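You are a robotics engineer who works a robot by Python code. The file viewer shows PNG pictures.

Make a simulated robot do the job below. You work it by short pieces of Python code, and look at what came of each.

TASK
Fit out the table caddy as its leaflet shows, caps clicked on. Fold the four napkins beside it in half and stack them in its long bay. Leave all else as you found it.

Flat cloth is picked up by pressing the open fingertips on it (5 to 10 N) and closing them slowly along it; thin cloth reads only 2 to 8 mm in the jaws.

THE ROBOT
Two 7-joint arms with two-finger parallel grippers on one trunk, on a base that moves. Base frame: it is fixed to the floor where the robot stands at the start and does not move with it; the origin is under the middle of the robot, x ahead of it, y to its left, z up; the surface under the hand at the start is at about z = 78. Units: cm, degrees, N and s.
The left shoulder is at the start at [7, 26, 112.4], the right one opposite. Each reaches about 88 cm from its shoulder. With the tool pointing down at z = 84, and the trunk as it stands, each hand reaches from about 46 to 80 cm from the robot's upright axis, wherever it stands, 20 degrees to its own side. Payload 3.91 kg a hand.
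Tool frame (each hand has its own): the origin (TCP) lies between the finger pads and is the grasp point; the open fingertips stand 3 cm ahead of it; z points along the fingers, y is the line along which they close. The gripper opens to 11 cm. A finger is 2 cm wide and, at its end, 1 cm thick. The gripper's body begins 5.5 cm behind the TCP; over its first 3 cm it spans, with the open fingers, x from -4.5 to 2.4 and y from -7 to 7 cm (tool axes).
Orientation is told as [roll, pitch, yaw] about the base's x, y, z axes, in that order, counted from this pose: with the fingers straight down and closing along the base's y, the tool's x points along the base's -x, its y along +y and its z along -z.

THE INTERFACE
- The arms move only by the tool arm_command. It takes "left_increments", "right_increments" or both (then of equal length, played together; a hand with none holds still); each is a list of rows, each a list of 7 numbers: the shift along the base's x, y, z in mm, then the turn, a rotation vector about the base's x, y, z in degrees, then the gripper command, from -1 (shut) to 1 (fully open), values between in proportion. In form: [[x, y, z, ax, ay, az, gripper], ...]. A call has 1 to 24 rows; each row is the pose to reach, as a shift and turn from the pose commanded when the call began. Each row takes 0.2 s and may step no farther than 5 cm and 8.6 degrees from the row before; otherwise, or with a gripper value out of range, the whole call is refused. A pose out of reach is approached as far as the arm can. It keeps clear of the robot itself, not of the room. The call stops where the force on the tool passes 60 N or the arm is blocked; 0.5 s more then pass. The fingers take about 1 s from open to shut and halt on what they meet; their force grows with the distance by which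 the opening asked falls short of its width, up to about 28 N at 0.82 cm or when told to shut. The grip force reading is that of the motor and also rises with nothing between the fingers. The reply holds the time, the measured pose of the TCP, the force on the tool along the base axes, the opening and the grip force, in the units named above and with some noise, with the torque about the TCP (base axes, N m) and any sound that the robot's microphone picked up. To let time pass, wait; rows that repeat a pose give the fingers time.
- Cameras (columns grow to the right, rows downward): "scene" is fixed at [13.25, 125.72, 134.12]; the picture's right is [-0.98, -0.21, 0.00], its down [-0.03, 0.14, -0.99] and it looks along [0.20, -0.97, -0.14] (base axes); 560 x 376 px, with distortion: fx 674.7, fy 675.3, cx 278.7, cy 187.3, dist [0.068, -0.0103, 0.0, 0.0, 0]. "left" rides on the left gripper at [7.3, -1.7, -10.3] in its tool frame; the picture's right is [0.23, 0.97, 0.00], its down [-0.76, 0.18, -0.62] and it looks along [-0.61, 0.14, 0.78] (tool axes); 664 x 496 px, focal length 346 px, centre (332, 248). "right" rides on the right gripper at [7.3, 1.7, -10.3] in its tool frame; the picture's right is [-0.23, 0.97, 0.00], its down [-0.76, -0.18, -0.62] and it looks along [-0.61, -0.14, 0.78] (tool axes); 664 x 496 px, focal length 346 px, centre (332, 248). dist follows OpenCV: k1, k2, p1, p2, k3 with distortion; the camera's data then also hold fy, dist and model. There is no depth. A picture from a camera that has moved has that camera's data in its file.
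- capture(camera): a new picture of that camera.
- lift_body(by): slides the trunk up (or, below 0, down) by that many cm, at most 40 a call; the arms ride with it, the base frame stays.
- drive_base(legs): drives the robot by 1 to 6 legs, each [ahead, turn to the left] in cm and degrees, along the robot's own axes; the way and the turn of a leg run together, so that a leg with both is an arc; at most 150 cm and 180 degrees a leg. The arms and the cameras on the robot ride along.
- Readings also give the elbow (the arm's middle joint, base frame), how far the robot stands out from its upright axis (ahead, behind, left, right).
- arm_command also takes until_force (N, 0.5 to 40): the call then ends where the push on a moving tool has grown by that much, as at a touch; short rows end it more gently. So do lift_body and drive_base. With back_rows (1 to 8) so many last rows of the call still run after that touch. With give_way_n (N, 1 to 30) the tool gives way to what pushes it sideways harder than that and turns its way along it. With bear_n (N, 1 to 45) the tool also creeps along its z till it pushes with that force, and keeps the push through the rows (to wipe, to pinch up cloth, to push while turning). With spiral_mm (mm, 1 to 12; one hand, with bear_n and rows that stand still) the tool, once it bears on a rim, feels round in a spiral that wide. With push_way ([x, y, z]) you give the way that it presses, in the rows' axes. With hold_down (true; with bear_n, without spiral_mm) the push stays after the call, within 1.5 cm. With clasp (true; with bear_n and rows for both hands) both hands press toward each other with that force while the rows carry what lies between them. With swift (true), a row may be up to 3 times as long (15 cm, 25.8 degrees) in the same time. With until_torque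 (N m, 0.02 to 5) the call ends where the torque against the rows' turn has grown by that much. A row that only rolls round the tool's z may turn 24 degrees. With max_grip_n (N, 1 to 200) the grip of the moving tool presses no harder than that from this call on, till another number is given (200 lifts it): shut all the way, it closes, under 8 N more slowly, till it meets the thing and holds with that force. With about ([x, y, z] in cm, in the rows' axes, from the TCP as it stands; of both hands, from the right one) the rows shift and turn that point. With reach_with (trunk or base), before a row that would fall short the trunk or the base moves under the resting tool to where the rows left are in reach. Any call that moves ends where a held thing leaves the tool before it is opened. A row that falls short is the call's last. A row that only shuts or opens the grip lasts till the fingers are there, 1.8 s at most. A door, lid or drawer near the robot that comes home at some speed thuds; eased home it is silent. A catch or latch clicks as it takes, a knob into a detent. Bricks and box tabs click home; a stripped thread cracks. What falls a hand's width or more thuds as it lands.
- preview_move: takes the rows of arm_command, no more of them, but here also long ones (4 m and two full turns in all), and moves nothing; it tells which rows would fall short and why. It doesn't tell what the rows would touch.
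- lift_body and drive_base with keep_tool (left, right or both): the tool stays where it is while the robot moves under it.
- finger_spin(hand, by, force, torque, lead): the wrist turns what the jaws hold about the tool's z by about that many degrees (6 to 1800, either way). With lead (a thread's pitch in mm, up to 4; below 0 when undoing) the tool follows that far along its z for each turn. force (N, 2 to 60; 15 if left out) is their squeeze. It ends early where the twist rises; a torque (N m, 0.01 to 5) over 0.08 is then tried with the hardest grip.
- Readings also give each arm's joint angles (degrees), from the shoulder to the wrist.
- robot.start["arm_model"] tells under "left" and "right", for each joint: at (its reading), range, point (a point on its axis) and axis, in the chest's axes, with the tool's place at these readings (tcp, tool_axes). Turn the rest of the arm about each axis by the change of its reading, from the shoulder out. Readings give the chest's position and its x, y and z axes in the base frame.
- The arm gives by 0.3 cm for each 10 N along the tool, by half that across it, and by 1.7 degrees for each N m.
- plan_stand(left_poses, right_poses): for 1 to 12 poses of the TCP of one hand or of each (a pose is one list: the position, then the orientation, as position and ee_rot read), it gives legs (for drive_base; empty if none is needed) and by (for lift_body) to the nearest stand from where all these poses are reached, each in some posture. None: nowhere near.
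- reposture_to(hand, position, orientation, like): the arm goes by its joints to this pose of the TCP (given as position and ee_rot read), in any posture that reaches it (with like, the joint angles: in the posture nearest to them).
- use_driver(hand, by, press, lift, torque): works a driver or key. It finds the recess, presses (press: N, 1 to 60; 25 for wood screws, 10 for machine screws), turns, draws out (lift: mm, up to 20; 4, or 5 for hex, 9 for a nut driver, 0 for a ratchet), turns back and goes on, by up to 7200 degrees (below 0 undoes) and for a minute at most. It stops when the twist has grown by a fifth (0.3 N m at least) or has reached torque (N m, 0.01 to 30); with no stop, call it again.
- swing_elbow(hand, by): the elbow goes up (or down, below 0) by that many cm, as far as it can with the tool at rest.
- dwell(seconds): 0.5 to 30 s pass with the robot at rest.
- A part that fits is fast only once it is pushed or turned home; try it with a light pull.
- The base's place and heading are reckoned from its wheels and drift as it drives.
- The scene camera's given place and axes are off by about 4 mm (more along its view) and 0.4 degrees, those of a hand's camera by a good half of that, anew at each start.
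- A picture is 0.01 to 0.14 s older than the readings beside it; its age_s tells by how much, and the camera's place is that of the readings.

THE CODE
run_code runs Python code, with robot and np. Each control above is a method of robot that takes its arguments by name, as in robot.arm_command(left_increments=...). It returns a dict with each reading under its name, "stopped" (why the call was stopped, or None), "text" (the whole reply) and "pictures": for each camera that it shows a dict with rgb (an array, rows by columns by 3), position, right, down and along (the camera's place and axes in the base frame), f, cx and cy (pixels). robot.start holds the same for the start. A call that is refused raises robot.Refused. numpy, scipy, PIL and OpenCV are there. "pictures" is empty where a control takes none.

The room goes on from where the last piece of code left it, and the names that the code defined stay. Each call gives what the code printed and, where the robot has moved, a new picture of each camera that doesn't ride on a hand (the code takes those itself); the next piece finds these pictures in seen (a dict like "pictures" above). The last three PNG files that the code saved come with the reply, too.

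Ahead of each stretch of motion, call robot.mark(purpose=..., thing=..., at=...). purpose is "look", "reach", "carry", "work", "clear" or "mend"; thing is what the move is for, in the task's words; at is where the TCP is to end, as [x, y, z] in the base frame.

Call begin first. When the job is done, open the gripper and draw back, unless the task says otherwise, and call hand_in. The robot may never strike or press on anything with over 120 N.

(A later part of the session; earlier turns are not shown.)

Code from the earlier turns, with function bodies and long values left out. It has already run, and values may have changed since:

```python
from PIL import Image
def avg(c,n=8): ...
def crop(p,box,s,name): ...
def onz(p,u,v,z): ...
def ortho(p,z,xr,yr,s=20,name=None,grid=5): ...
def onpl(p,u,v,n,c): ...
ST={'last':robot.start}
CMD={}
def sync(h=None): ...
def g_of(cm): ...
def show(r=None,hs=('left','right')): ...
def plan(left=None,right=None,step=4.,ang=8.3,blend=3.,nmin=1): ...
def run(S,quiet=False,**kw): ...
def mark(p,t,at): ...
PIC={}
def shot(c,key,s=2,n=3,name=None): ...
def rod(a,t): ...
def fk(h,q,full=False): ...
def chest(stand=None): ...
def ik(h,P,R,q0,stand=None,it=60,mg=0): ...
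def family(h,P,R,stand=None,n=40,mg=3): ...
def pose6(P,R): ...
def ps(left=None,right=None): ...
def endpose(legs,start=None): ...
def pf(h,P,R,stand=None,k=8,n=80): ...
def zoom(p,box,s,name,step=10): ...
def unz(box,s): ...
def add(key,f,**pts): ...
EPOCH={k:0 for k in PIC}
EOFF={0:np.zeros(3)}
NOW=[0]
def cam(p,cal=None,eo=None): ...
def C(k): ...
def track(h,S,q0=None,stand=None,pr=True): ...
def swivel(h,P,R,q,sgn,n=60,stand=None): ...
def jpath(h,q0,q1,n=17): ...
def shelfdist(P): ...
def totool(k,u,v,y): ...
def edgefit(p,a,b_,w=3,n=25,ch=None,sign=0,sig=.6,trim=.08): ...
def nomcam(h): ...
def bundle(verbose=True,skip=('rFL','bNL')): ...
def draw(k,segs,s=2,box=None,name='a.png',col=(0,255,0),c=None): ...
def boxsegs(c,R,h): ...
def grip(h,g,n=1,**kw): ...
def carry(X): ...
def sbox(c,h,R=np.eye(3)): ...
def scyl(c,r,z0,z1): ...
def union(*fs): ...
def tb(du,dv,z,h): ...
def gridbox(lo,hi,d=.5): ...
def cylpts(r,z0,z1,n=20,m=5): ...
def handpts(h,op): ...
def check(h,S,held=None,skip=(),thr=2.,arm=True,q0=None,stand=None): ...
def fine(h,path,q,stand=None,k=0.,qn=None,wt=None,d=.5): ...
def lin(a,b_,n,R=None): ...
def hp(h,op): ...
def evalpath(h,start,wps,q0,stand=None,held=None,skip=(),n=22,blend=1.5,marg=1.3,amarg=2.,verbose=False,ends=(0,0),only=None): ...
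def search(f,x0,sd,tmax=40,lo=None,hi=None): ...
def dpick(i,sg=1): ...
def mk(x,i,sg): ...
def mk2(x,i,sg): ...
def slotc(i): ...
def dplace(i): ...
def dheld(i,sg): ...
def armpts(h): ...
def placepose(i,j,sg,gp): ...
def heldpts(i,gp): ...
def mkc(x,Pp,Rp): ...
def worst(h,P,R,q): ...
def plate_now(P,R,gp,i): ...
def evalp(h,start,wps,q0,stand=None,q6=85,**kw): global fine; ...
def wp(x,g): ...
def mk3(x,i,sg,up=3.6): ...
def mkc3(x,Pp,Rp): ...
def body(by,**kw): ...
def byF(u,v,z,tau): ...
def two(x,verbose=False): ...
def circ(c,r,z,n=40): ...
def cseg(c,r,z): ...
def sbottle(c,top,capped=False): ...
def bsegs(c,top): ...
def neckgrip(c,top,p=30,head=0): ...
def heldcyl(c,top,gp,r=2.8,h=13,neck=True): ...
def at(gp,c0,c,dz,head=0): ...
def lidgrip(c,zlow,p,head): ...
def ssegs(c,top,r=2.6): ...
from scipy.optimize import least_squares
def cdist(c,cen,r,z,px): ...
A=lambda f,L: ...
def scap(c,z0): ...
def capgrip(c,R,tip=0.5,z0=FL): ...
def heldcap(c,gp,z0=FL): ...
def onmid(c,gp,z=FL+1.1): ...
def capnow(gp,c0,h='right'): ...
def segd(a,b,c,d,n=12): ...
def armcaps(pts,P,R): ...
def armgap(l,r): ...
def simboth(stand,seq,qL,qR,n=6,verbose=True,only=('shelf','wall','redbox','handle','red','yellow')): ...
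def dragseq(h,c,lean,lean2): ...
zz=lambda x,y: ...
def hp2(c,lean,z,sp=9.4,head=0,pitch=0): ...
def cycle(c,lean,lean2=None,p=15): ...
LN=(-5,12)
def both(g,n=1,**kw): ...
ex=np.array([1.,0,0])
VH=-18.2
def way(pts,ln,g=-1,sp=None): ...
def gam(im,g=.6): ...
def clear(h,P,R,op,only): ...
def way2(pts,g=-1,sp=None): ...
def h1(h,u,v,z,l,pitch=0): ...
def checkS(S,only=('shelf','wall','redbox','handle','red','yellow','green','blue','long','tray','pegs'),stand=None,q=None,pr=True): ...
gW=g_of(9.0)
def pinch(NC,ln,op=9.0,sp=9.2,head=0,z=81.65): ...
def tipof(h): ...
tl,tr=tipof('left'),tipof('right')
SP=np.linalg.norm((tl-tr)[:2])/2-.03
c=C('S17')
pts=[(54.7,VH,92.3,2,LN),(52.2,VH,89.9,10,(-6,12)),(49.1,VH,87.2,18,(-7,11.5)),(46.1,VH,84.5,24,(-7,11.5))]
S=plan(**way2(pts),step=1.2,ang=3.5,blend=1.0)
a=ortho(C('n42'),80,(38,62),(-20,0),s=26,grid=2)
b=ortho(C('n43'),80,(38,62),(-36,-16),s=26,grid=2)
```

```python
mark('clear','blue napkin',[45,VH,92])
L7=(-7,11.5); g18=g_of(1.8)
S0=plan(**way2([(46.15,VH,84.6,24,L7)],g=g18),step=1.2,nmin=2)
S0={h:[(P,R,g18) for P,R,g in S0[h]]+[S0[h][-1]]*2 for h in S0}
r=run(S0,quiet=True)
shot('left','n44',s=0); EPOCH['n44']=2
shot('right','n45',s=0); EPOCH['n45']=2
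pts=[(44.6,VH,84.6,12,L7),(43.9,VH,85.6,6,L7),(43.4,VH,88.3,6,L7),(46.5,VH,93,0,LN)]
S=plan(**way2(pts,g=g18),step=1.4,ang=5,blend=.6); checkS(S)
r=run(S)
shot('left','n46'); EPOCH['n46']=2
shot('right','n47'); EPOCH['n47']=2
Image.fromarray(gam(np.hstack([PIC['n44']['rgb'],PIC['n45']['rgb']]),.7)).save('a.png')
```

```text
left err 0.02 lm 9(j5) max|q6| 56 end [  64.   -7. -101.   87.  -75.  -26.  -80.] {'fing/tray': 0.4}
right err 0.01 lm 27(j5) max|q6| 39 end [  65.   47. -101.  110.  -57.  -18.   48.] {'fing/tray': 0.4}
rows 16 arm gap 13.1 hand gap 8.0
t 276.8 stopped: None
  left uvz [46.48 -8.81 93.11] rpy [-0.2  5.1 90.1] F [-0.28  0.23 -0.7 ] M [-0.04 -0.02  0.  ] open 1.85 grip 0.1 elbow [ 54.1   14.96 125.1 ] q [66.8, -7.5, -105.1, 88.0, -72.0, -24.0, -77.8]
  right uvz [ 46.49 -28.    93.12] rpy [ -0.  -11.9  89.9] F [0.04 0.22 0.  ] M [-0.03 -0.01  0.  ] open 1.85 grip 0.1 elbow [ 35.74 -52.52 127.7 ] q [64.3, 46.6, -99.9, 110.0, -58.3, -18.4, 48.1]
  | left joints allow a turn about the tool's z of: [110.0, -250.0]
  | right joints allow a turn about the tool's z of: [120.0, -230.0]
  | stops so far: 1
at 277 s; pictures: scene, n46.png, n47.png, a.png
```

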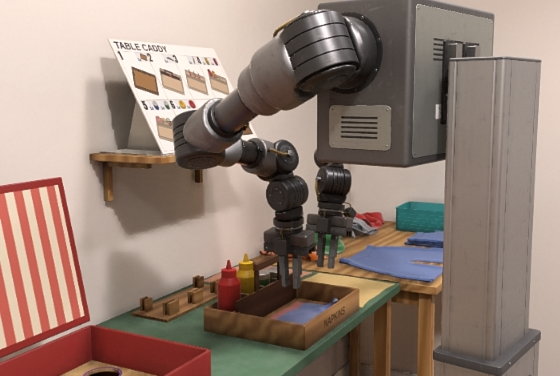

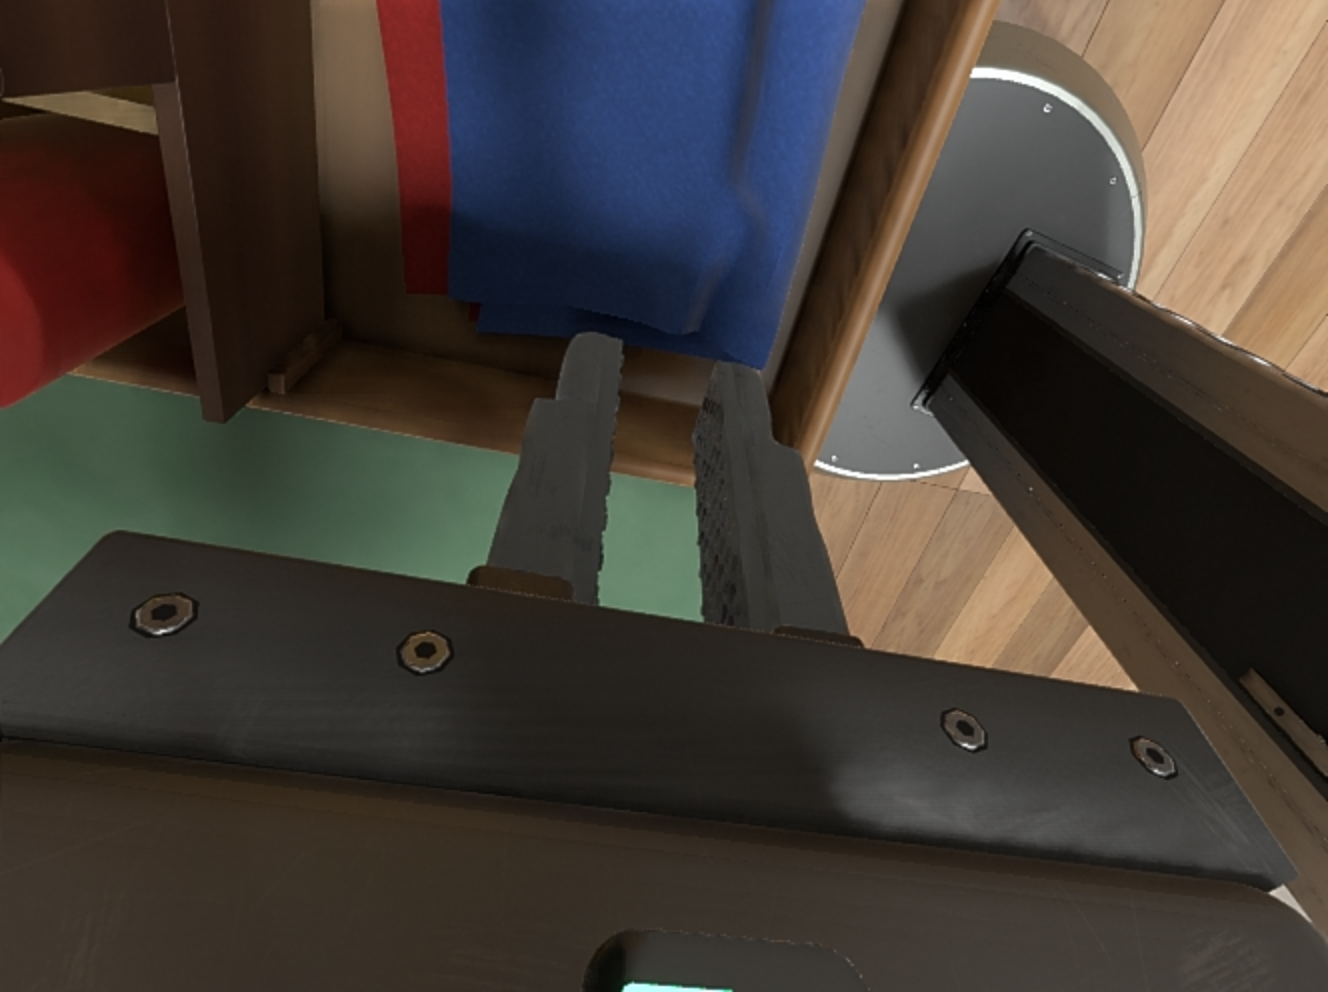

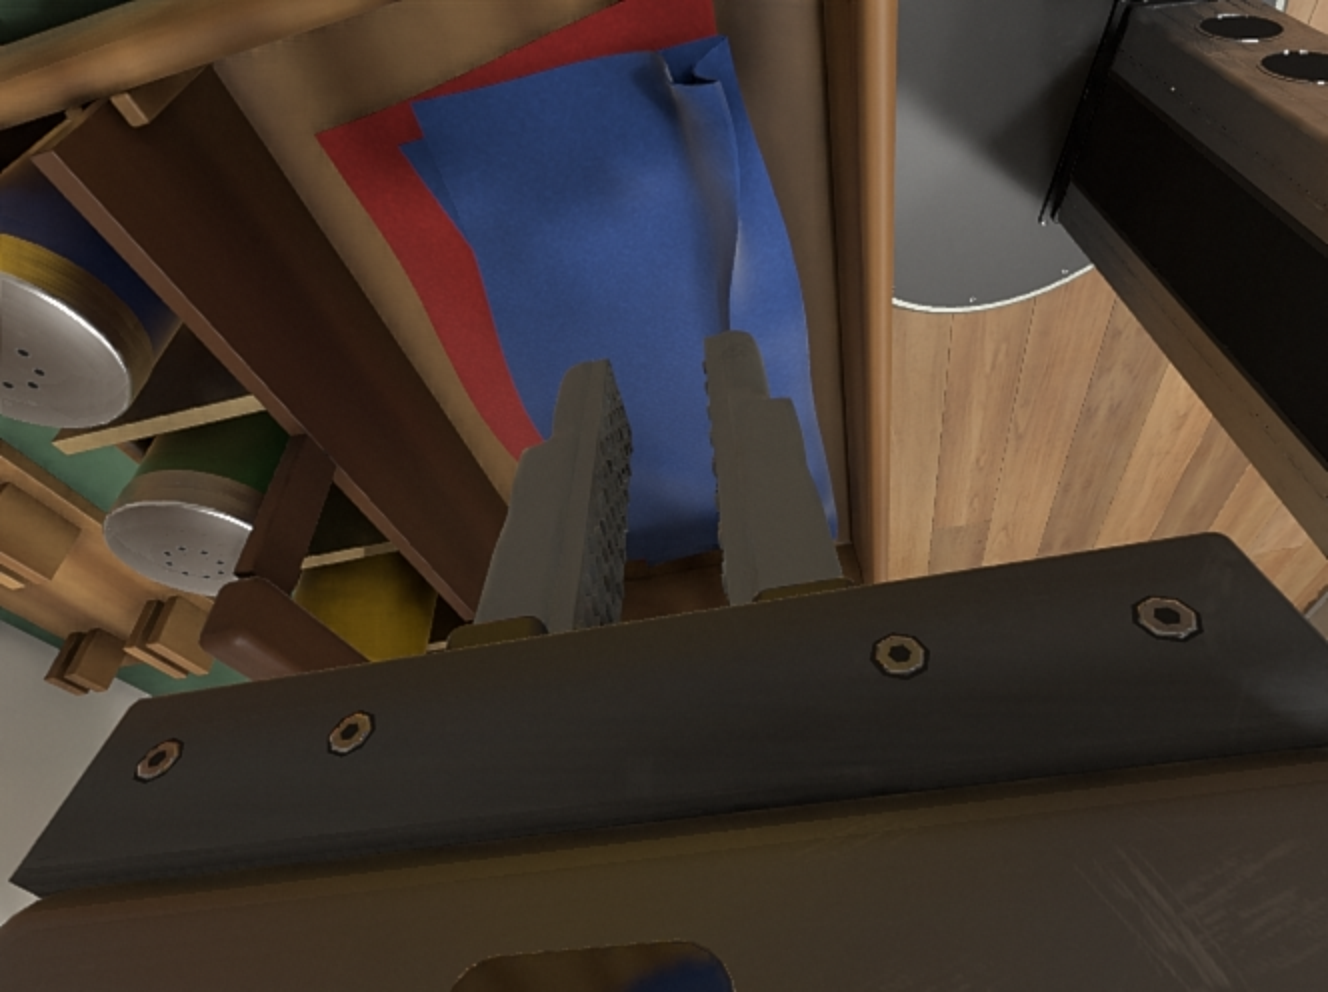

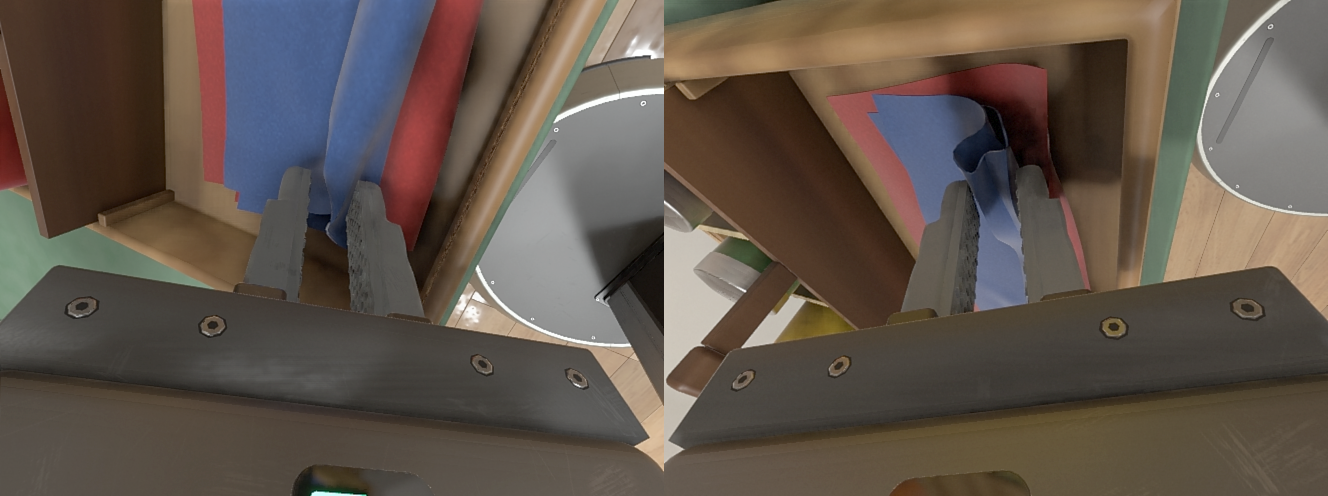

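```python
a=ortho(C('n46'),80,(38,62),(-20,0),s=26,grid=2); b=ortho(C('n47'),80,(38,62),(-36,-10),s=26,grid=2)
Image.fromarray(gam(np.hstack([a,b]))).save('a.png')
shot('scene','S19',s=0,n=6); Image.fromarray(gam(zoom(PIC['S19'],(260,280,360,335),12,None),.8)).save('b.png')
Image.fromarray(gam(np.hstack([zoom(PIC['n47'],(300,0,420,180),5,None),zoom(PIC['n46'],(270,10,440,190),5,None)[:, :800]]),.6)).save('c.png')
```

```text
at 277 s; pictures: a.png, b.png, c.png
```

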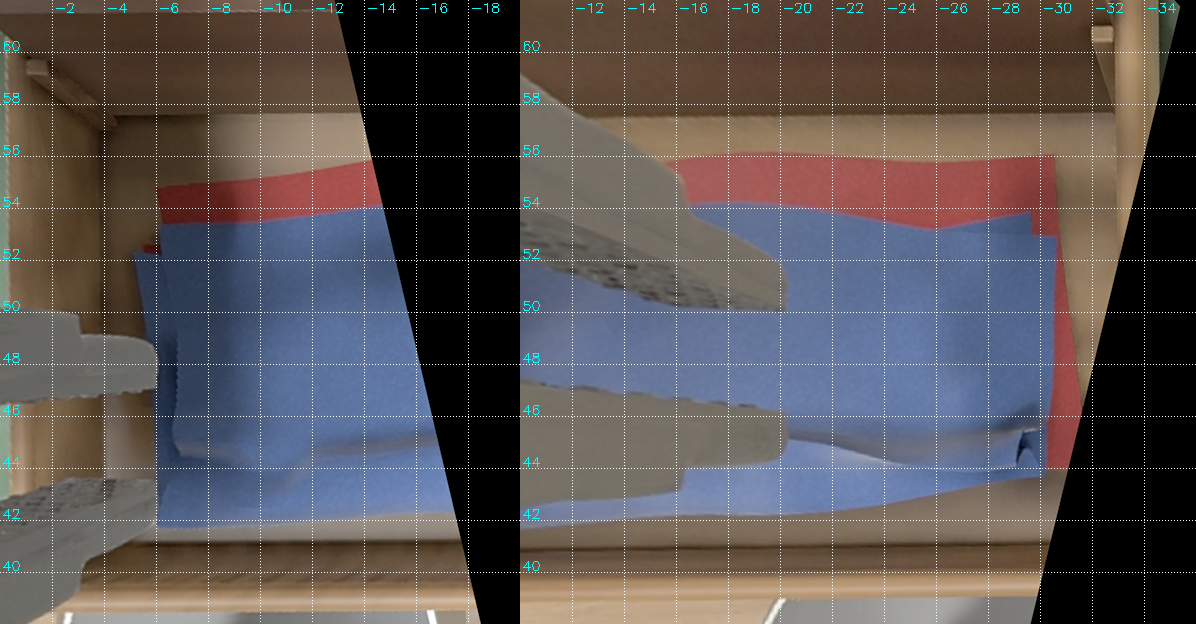

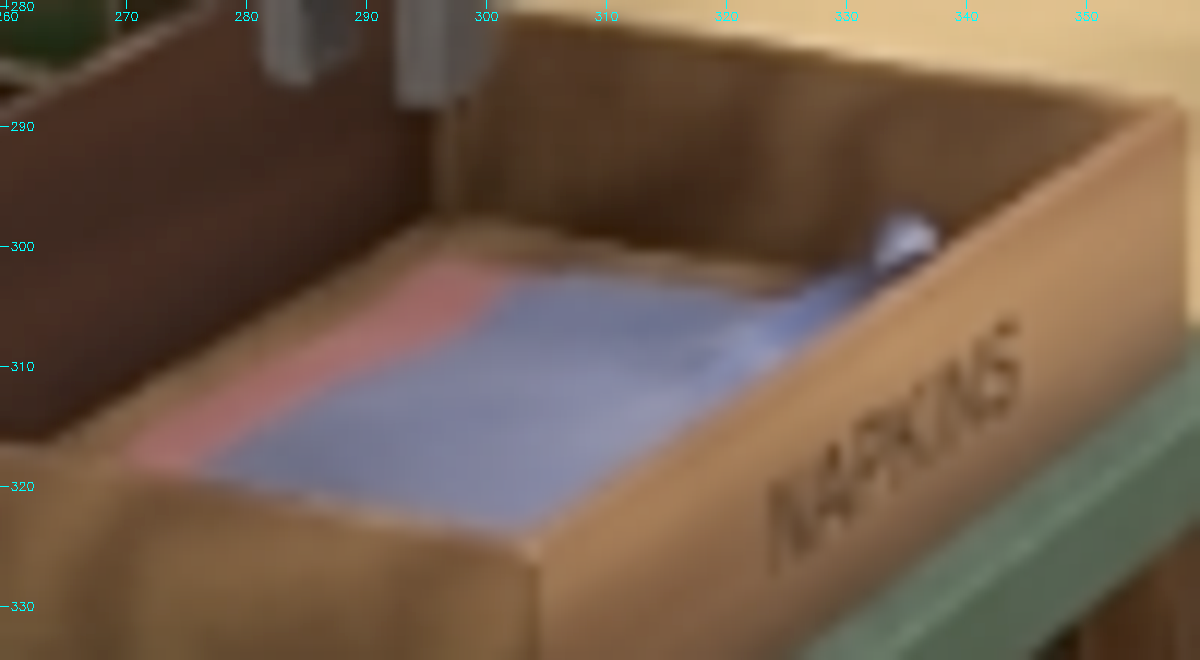

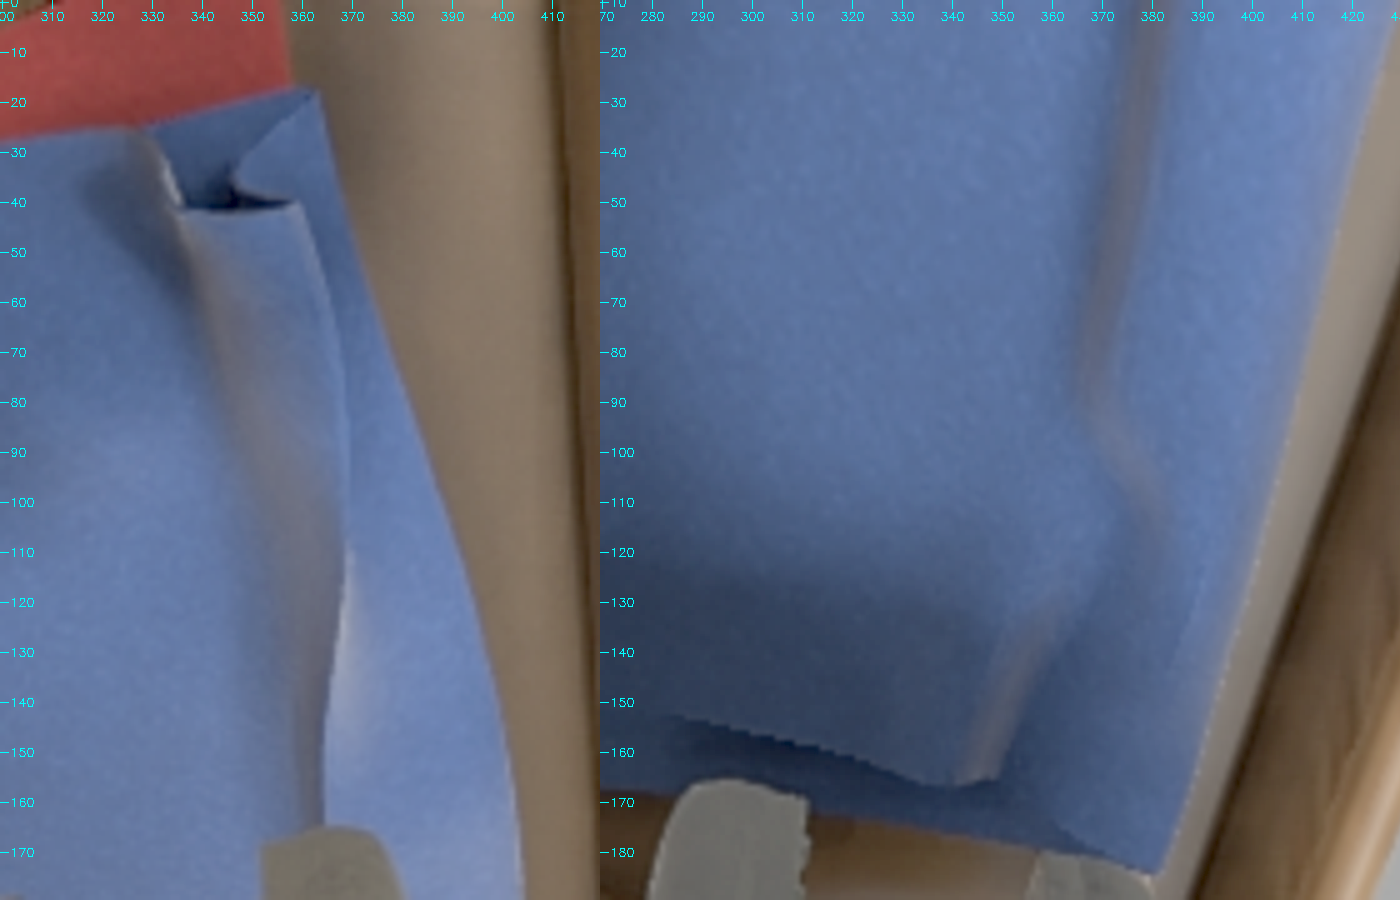

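```python
qL=np.array(ST['last']['left_joint angles']); qR=np.array(ST['last']['right_joint angles']); zc=chest()[0][2]; print(chest()[0])
def cycle2(c,ln,lb):
    return [('over',*hp2(c,ln,88,sp=9.2)),('pinch',*hp2(c,ln,81.4,sp=9.2)),('lift',*hp2(c,ln,100,sp=9.2)),('bay',*hp2((54,VH),ln,100,sp=9.2)),('touch',*hp2((55,VH),ln,93,sp=9.2)),('lay',*hp2((46,VH),lb,85,pitch=24,sp=9.2)),('stroke',*hp2((43.6,VH),lb,85,pitch=0,sp=9.2)),('up',*hp2((46,VH),ln,93,sp=9.2))]
res=[]
for v,hds in ((-16,(-28,-22)),(-22,(-20,-14)),(-28,(-12,-6)),(-34,(-4,2))):
  for hd in hds:
    for ln in ((-8,8),(-12,5),(-5,12)):
        st=(11.3,v,hd,zc)
        c,q=simboth(st,cycle2((53.5,-49.6),ln,ln)+dragseq('right',(71,-49),ln[1],0),qL,qR,n=3,verbose=False); res.append((round(c,1),v,hd,ln))
res.sort()
for x in res[:14]: print(x)
```

```text
[ 11.2    2.89 140.45]
(np.float64(0.1), -34, 2, (-5, 12))
(np.float64(0.2), -34, 2, (-8, 8))
(np.float64(2.1), -34, 2, (-12, 5))
(np.float64(4.8), -28, -6, (-5, 12))
(np.float64(6.7), -34, -4, (-8, 8))
(np.float64(39.3), -28, -12, (-5, 12))
(np.float64(44.9), -28, -12, (-8, 8))
(np.float64(51.5), -28, -12, (-12, 5))
(np.float64(64.3), -22, -14, (-12, 5))
(np.float64(113.2), -22, -20, (-8, 8))
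(np.float64(116.4), -22, -20, (-12, 5))
(np.float64(132.8), -16, -22, (-8, 8))
(np.float64(137.5), -16, -22, (-12, 5))
(np.float64(147.2), -16, -22, (-5, 12))
at 277 s; pictures: none, as the robot has not moved
```

```python
for st,ln in (((11.3,-35,2,zc),(-7,10)),((11.3,-38,6,zc),(-7,10))):
    print('====',st); c,q=simboth(st,cycle2((53.5,-49.6),ln,ln)+dragseq('right',(71,-49),ln[1],0),qL,qR,n=3,verbose=st[1]==-35); print(c)
def legsfor(x,tgt,a=4,b=5):
    return [[-a,x[0]],[x[1],0],[b,x[2]]]
tgt=np.array([11.3,-35.5,2.5])
s=least_squares(lambda x:endpose(legsfor(x,tgt))-tgt,[-80,35,90]); LEG=legsfor(s.x,tgt); print(LEG,[endpose(LEG[:i+1]) for i in range(3)])
```

```text
==== (11.3, -35, 2, np.float64(140.45))
over: 
    l [  65.   -8. -110.   71.  -60.  -17. -105.] err 0.00 lm 15(j2) ob 10.6 handle elb [ 51. -15. 124.] j5 [ 56. -36. 114.]
    r [  59.   43. -100.  100.  -53.  -21.   50.] err 0.00 lm 27(j5) ob 21.0 shelf elb [ 45. -83. 125.] j5 [ 56. -66. 114.] gap 13.1
pinch: 
    l [  58.  -11. -114.   57.  -52.  -14. -114.] err 0.00 lm 12(j2) ob 9.6 handle elb [ 48. -18. 120.] j5 [ 55. -36. 108.]
    r [  53.   39. -102.   88.  -45.  -19.   42.] err 0.00 lm 34(j5) ob 21.6 shelf elb [ 45. -81. 121.] j5 [ 55. -66. 107.] gap 13.2
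lift: 
    l [  76.   -5. -100.   88.  -73.  -14.  -90.] err 0.02 lm 11(j5) ob 10.4 handle elb [ 54. -14. 131.] j5 [ 55. -37. 126.]
    r [ 72.  48. -96. 117. -68. -16.  67.] err 0.00 lm 16(j5) ob 20.2 shelf elb [ 46. -86. 132.] j5 [ 55. -65. 126.] gap 13.2
bay: 
    l [  78.   42. -102.  112.  -67.  -13. -115.] err 0.00 lm 11(j5) ob 11.4 shelf elb [ 46.  15. 133.] j5 [ 56.  -5. 126.]
    r [ 73.  -1. -96.  90. -74. -17.  90.] err 0.00 lm 10(j5) ob 10.9 shelf elb [ 55. -56. 129.] j5 [ 56. -33. 126.] gap 13.2
touch: 
    l [  70.   39. -104.  101.  -60.  -16. -124.] err 0.00 lm 19(j5) ob 5.6 red elb [ 46.  14. 129.] j5 [ 57.  -4. 119.]
    r [  67.   -2. -101.   79.  -65.  -19.   79.] err 0.00 lm 13(j5) ob 6.2 handle elb [ 54. -55. 125.] j5 [ 57. -33. 119.] gap 13.2
lay: 
    l [  45.   49. -113.  114.   -2.  -54. -165.] err 0.01 lm 7(j7) ob 6.2 handle elb [ 35.  19. 121.] j5 [ 37.   0. 106.]
    r [  54.   -7. -118.   90.  -55.  -60.   88.] err 0.00 lm 16(j2) ob 6.4 handle elb [ 48. -53. 117.] j5 [ 42. -32. 108.] gap 13.2
stroke: 
    l [  55.   43. -108.  108.  -48.  -32. -128.] err 0.00 lm 25(j7) ob 10.2 handle elb [ 40.  16. 123.] j5 [ 47.  -3. 110.]
    r [  55.   -3. -108.   85.  -59.  -32.   84.] err 0.00 lm 18(j2) ob 10.4 handle elb [ 49. -55. 118.] j5 [ 48. -33. 110.] gap 13.2
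up: 
    l [  66.   45. -106.  118.  -61.  -27. -116.] err 0.00 lm 23(j5) ob 9.9 handle elb [ 43.  17. 128.] j5 [ 49.  -4. 119.]
    r [  64.   -2. -102.   95.  -70.  -28.   95.] err 0.00 lm 14(j5) ob 10.1 handle elb [ 52. -55. 123.] j5 [ 50. -32. 119.] gap 13.2
dover: 
    l [  66.   45. -106.  118.  -61.  -27. -116.] err 0.00 lm 23(j5) ob 11.0 handle elb [ 43.  17. 128.] j5 [ 49.  -4. 119.]
    r [  67.   11. -108.   46.  -52.    6.   41.] err 0.02 lm 22(j5) ob 3.7 shelf elb [ 54. -64. 125.] j5 [ 70. -54. 113.] gap 21.7
dpress: 
    l [  66.   45. -106.  118.  -61.  -27. -116.] err 0.00 lm 23(j5) ob 11.0 handle elb [ 43.  17. 128.] j5 [ 49.  -4. 119.]
    r [  62.    4. -113.   29.  -47.   14.   36.] err 0.02 lm 27(j4) ob 5.6 shelf elb [ 52. -59. 121.] j5 [ 70. -53. 108.] gap 38.0
dpull: 
    l [  66.   45. -106.  118.  -61.  -27. -116.] err 0.00 lm 23(j5) ob 11.0 handle elb [ 43.  17. 128.] j5 [ 49.  -4. 119.]
    r [  52.   30. -109.  100.  -45.  -34.   59.] err 0.00 lm 37(j5) ob 11.5 shelf elb [ 46. -76. 118.] j5 [ 49. -56. 106.] gap 36.0
dup: 
    l [  66.   45. -106.  118.  -61.  -27. -116.] err 0.00 lm 23(j5) ob 11.0 handle elb [ 43.  17. 128.] j5 [ 49.  -4. 119.]
    r [  56.   31. -107.  108.  -52.  -35.   68.] err 0.00 lm 32(j5) ob 20.6 shelf elb [ 47. -77. 121.] j5 [ 49. -56. 111.] gap 35.4
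0.047807043518202905
==== (11.3, -38, 6, np.float64(140.45))
0.06889792137512926
[[-4, np.float64(-82.97087130506839)], [np.float64(38.215786387407), 0], [5, np.float64(93.67087130506707)]] [array([  8.89,   5.83, -91.17]), array([  8.11, -32.38, -91.17]), array([ 11.3, -35.5,   2.5])]
at 277 s; pictures: none, as the robot has not moved
```

```python
mark('work','blue napkin',[43.7,-28.2,83.7])
S=plan(right=[(*h1('right',48.6,-28.2,86.5,12),g18),(*h1('right',48.6,-28.2,83.7,12),g18)],step=2.2,blend=1.5)
r=run(S,quiet=True)
S=plan(right=[(*h1('right',43.7,-28.2,83.55,12,pitch=-8),g18)],step=.9,ang=2.5); checkS(S)
r=run(S,until_force=5)
S=plan(right=[(*h1('right',43.9,-28.2,87,12,pitch=-6),g18),(*h1('right',46,-27.5,94,10),gW)],step=2.5,blend=1.5); checkS(S)
r=run(S)
shot('right','n48'); EPOCH['n48']=2
shot('scene','S20',s=0,n=6); Image.fromarray(gam(zoom(PIC['S20'],(260,280,360,335),12,None),.8)).save('b.png')
```

```text
left err 0.00 lm 12(j5) max|q6| 24 end [  67.   -8. -105.   88.  -72.  -24.  -78.] {}
right err 0.01 lm 32(j5) max|q6| 15 end [  56.   41. -104.   92.  -52.  -12.   38.] {'fing/tray': 0.6}
rows 7 arm gap 15.4 hand gap 11.9
t 281.0 stopped: None
  right uvz [ 44.1  -28.83  83.71] rpy [  7.9 -11.7  88.2] F [0.07 0.44 0.2 ] M [-0.05 -0.01  0.01] open 1.85 grip 0.1 elbow [ 35.79 -49.67 122.6 ] q [55.6, 41.0, -102.8, 92.6, -52.8, -12.7, 38.2]
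  | right joints allow a turn about the tool's z of: [140.0, -220.0]
  | stops so far: 1
left err 0.00 lm 12(j5) max|q6| 24 end [  67.   -8. -105.   88.  -72.  -24.  -78.] {}
right err 0.01 lm 23(j5) max|q6| 20 end [  65.   46. -100.  113.  -61.  -20.   51.] {'fing/tray': 0.6}
rows 7 arm gap 12.8 hand gap 7.7
t 283.0 stopped: None
  right uvz [ 45.98 -28.07  94.15] rpy [  0.2 -10.   89.7] F [-0.15  0.48 -0.1 ] M [-0.07 -0.03  0.  ] open 8.99 grip 0.0 elbow [ 36.15 -52.49 128.3 ] q [65.7, 46.3, -100.0, 112.8, -61.5, -19.8, 52.1]
  | right joints allow a turn about the tool's z of: [120.0, -230.0]
  | stops so far: 1
at 283 s; pictures: scene, n48.png, b.png
```

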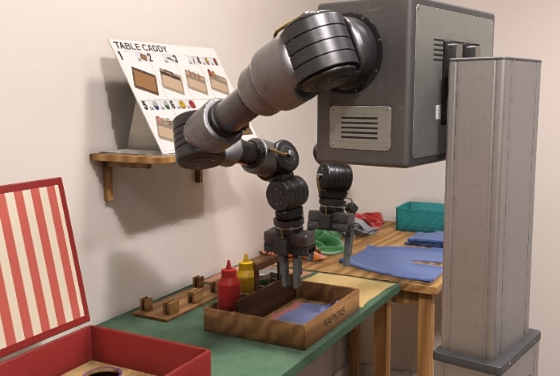

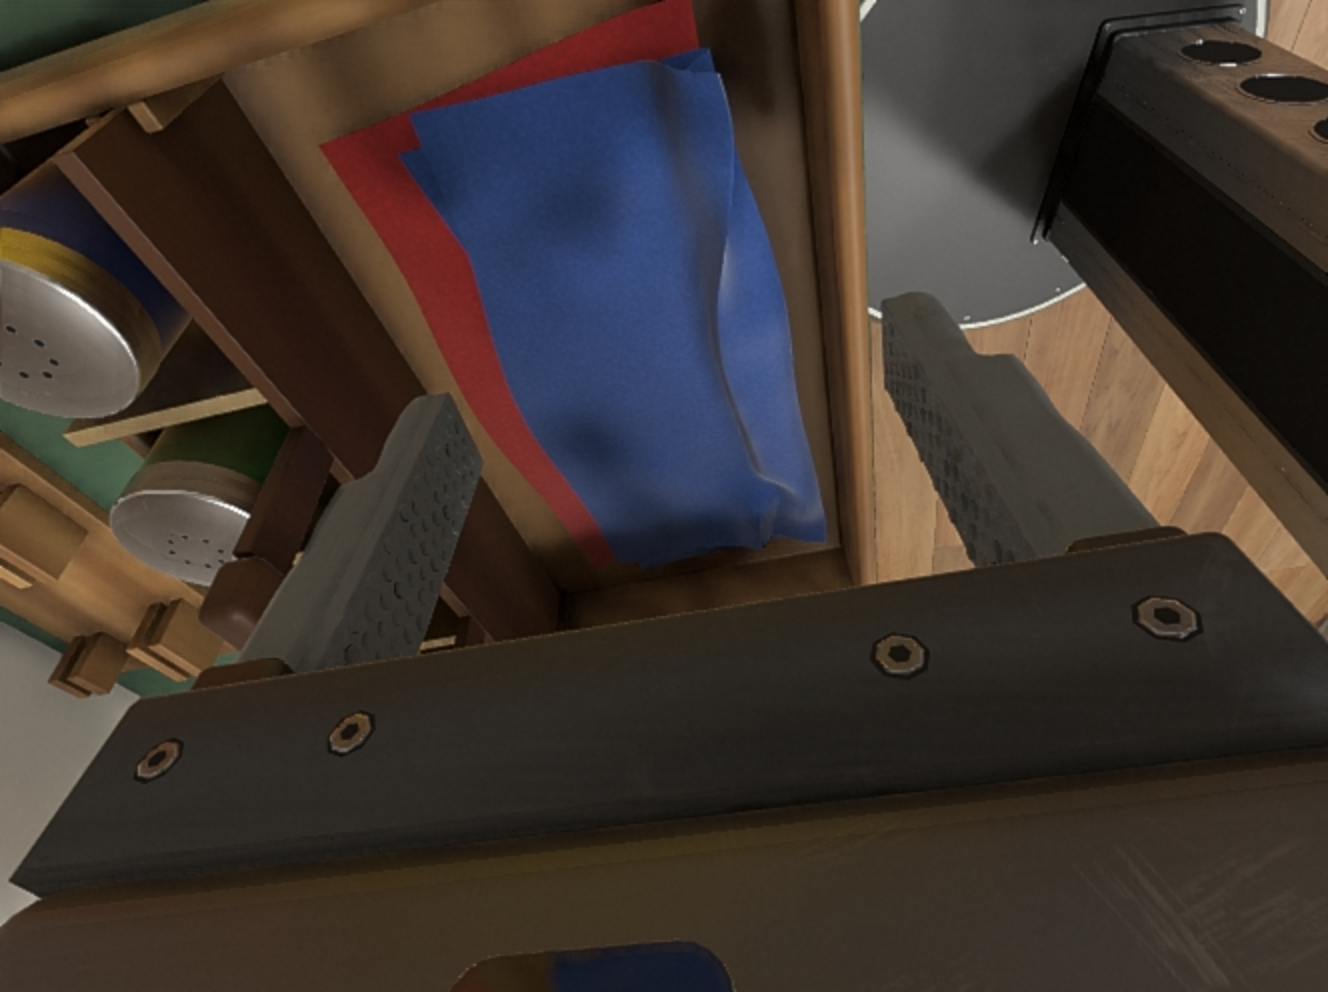

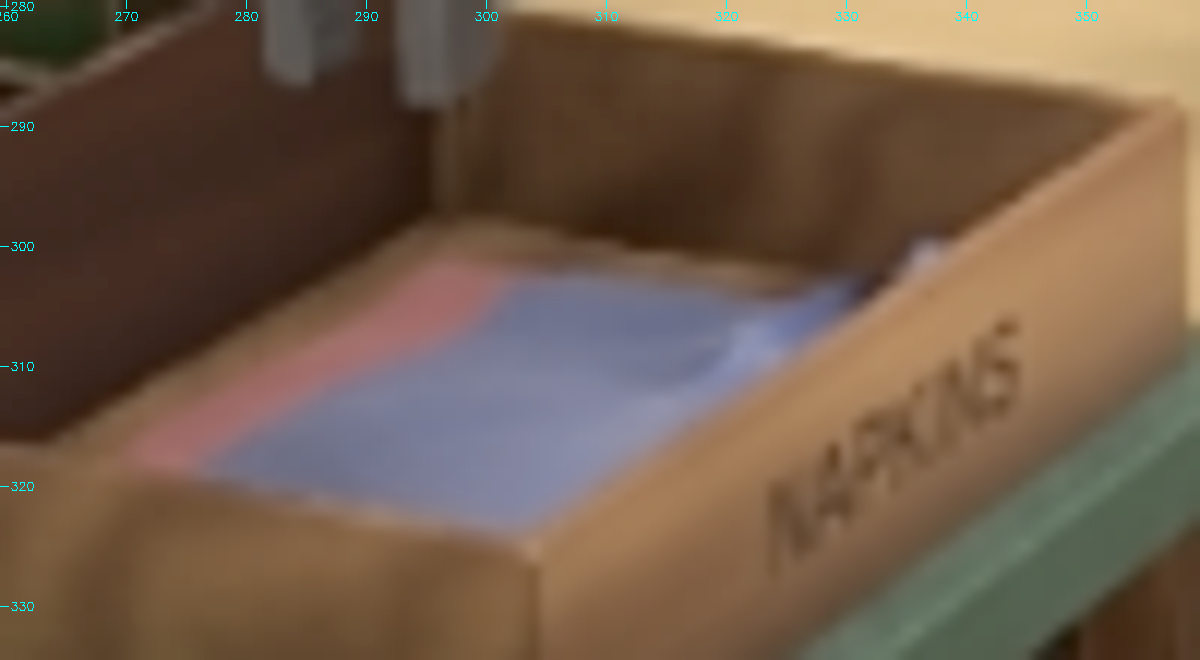

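```python
tgt=np.array([11.4,-34.6,1.0])
s=least_squares(lambda x:endpose(legsfor(x,tgt))-tgt,[-80,35,90]); LEG=[[float(a),float(b)] for a,b in legsfor(s.x,tgt)]; print(LEG)
mark('reach','yellow napkin',[53.5,-49.6,81.3])
r=robot.drive_base(legs=LEG); ST['last']=r; sync(); show(r); print(r['robot x, y, heading'],chest())
NOW[0]=3; EOFF[3]=np.zeros(3)
shot('right','m0'); EPOCH['m0']=3
shot('left','m1'); EPOCH['m1']=3
```

```text
[[-4.0, -82.80337979873788], [37.26117634747998, 0.0], [5.0, 92.00337979873929]]
t 293.3 stopped: None
  left uvz [ 48.86 -41.48  93.12] rpy [ 0.3  5.1 98.1] F [-0.07 -0.13 -1.  ] M [0. 0. 0.] open 1.85 grip 0.0 elbow [ 53.12 -16.68 125.1 ] q [66.7, -7.3, -104.9, 87.8, -71.8, -23.5, -78.3]
  right uvz [ 51.05 -60.63  94.18] rpy [-0.2 -9.8 98.2] F [-0.16  0.16  0.2 ] M [-0.03 -0.03 -0.01] open 8.99 grip 0.2 elbow [ 44.91 -86.11 128.5 ] q [66.2, 46.1, -101.2, 112.8, -60.6, -20.2, 51.8]
  | stops so far: 1
[1.24, -37.24, -17.5] (array([ 12.27, -34.87, 140.52]), array([[ 1.,  0., -0.],
       [-0.,  1., -0.],
       [ 0.,  0.,  1.]]))
at 293 s; pictures: scene, m0.png, m1.png
```

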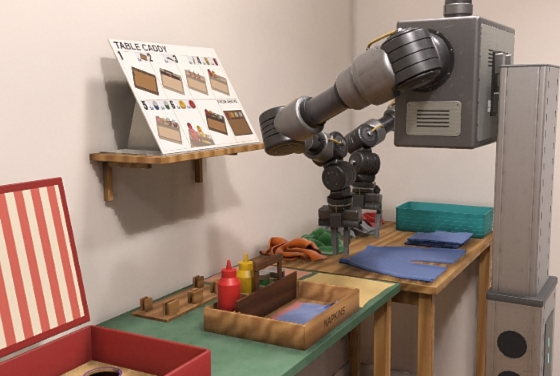

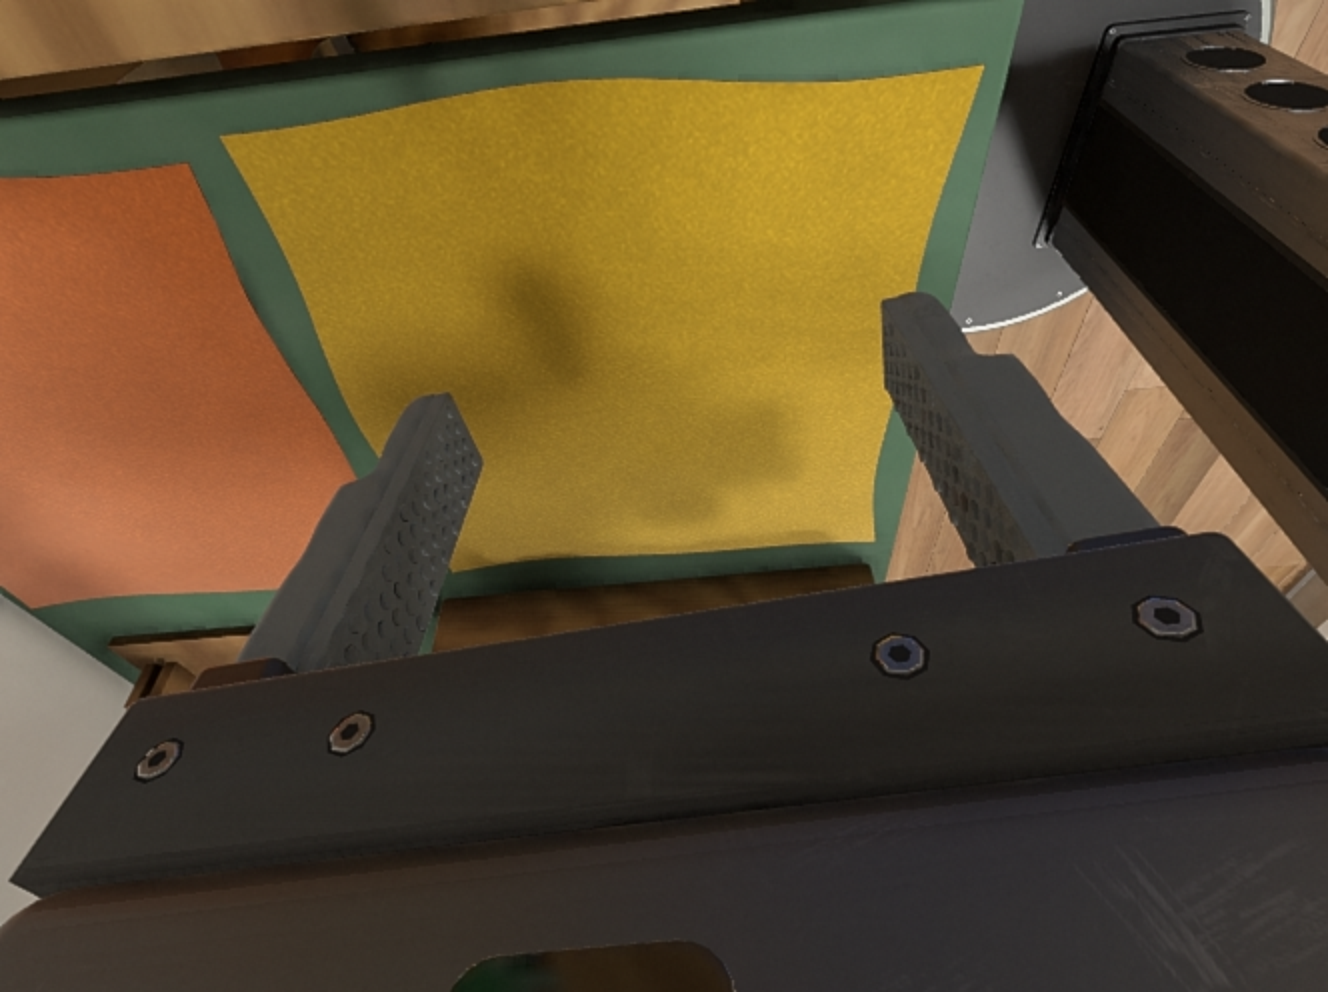

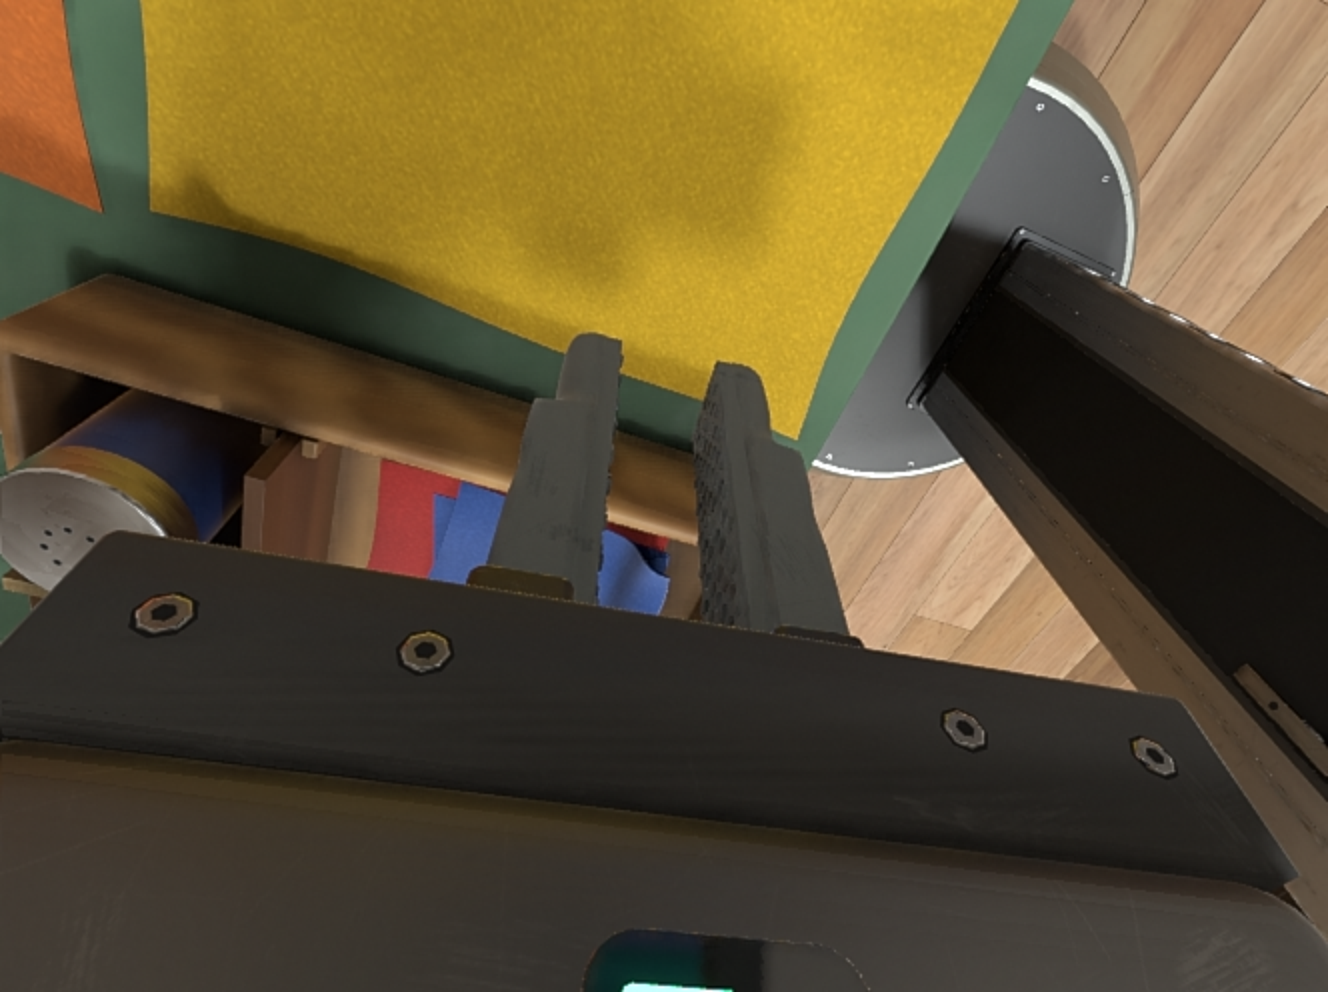

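```python
c0=C('m0'); c1=C('m1')
for nm,c,p in (('yFR',c0,(220,136)),('yNR',c0,(984,66)),('yNL',c0,(874,542)),('oNR',c0,(188,163)),('yFL',c1,(150,210)),('yNL',c1,(799,440)),('oNL',c1,(102,211))):
    print(nm, np.round(onz(c,*zz(*p),78.6),2))
show()
```

```text
yFR [ 65.32 -61.61  78.6 ]
yNR [ 40.29 -61.35  78.6 ]
yNL [ 40.22 -36.42  78.6 ]
oNR [ 66.86 -60.88  78.6 ]
yFL [ 65.51 -36.75  78.6 ]
yNL [ 40.36 -36.54  78.6 ]
oNL [ 67.03 -36.13  78.6 ]
t 293.3 stopped: None
  left uvz [ 48.86 -41.48  93.12] rpy [ 0.3  5.1 98.1] F [-0.07 -0.13 -1.  ] M [0. 0. 0.] open 1.85 grip 0.0 elbow [ 53.12 -16.68 125.1 ] q [66.7, -7.3, -104.9, 87.8, -71.8, -23.5, -78.3]
  right uvz [ 51.05 -60.63  94.18] rpy [-0.2 -9.8 98.2] F [-0.16  0.16  0.2 ] M [-0.03 -0.03 -0.01] open 8.99 grip 0.2 elbow [ 44.91 -86.11 128.5 ] q [66.2, 46.1, -101.2, 112.8, -60.6, -20.2, 51.8]
  | stops so far: 1
at 293 s; pictures: none, as the robot has not moved
```

```python
a=ortho(c1,84.3,(34,70),(-46,-10),s=22,grid=2); b=ortho(c0,78.6,(36,72),(-68,-32),s=22,grid=2)
Image.fromarray(np.hstack([a,b])).save('o.png')
crop(PIC['m1'],(0,0,664,496),2,'m1.png')
p=avg('scene',3); Image.fromarray(p['rgb']).resize((1120,752),Image.BICUBIC).save('sc.png')
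```

```text
at 293 s; pictures: o.png, m1.png, sc.png
```

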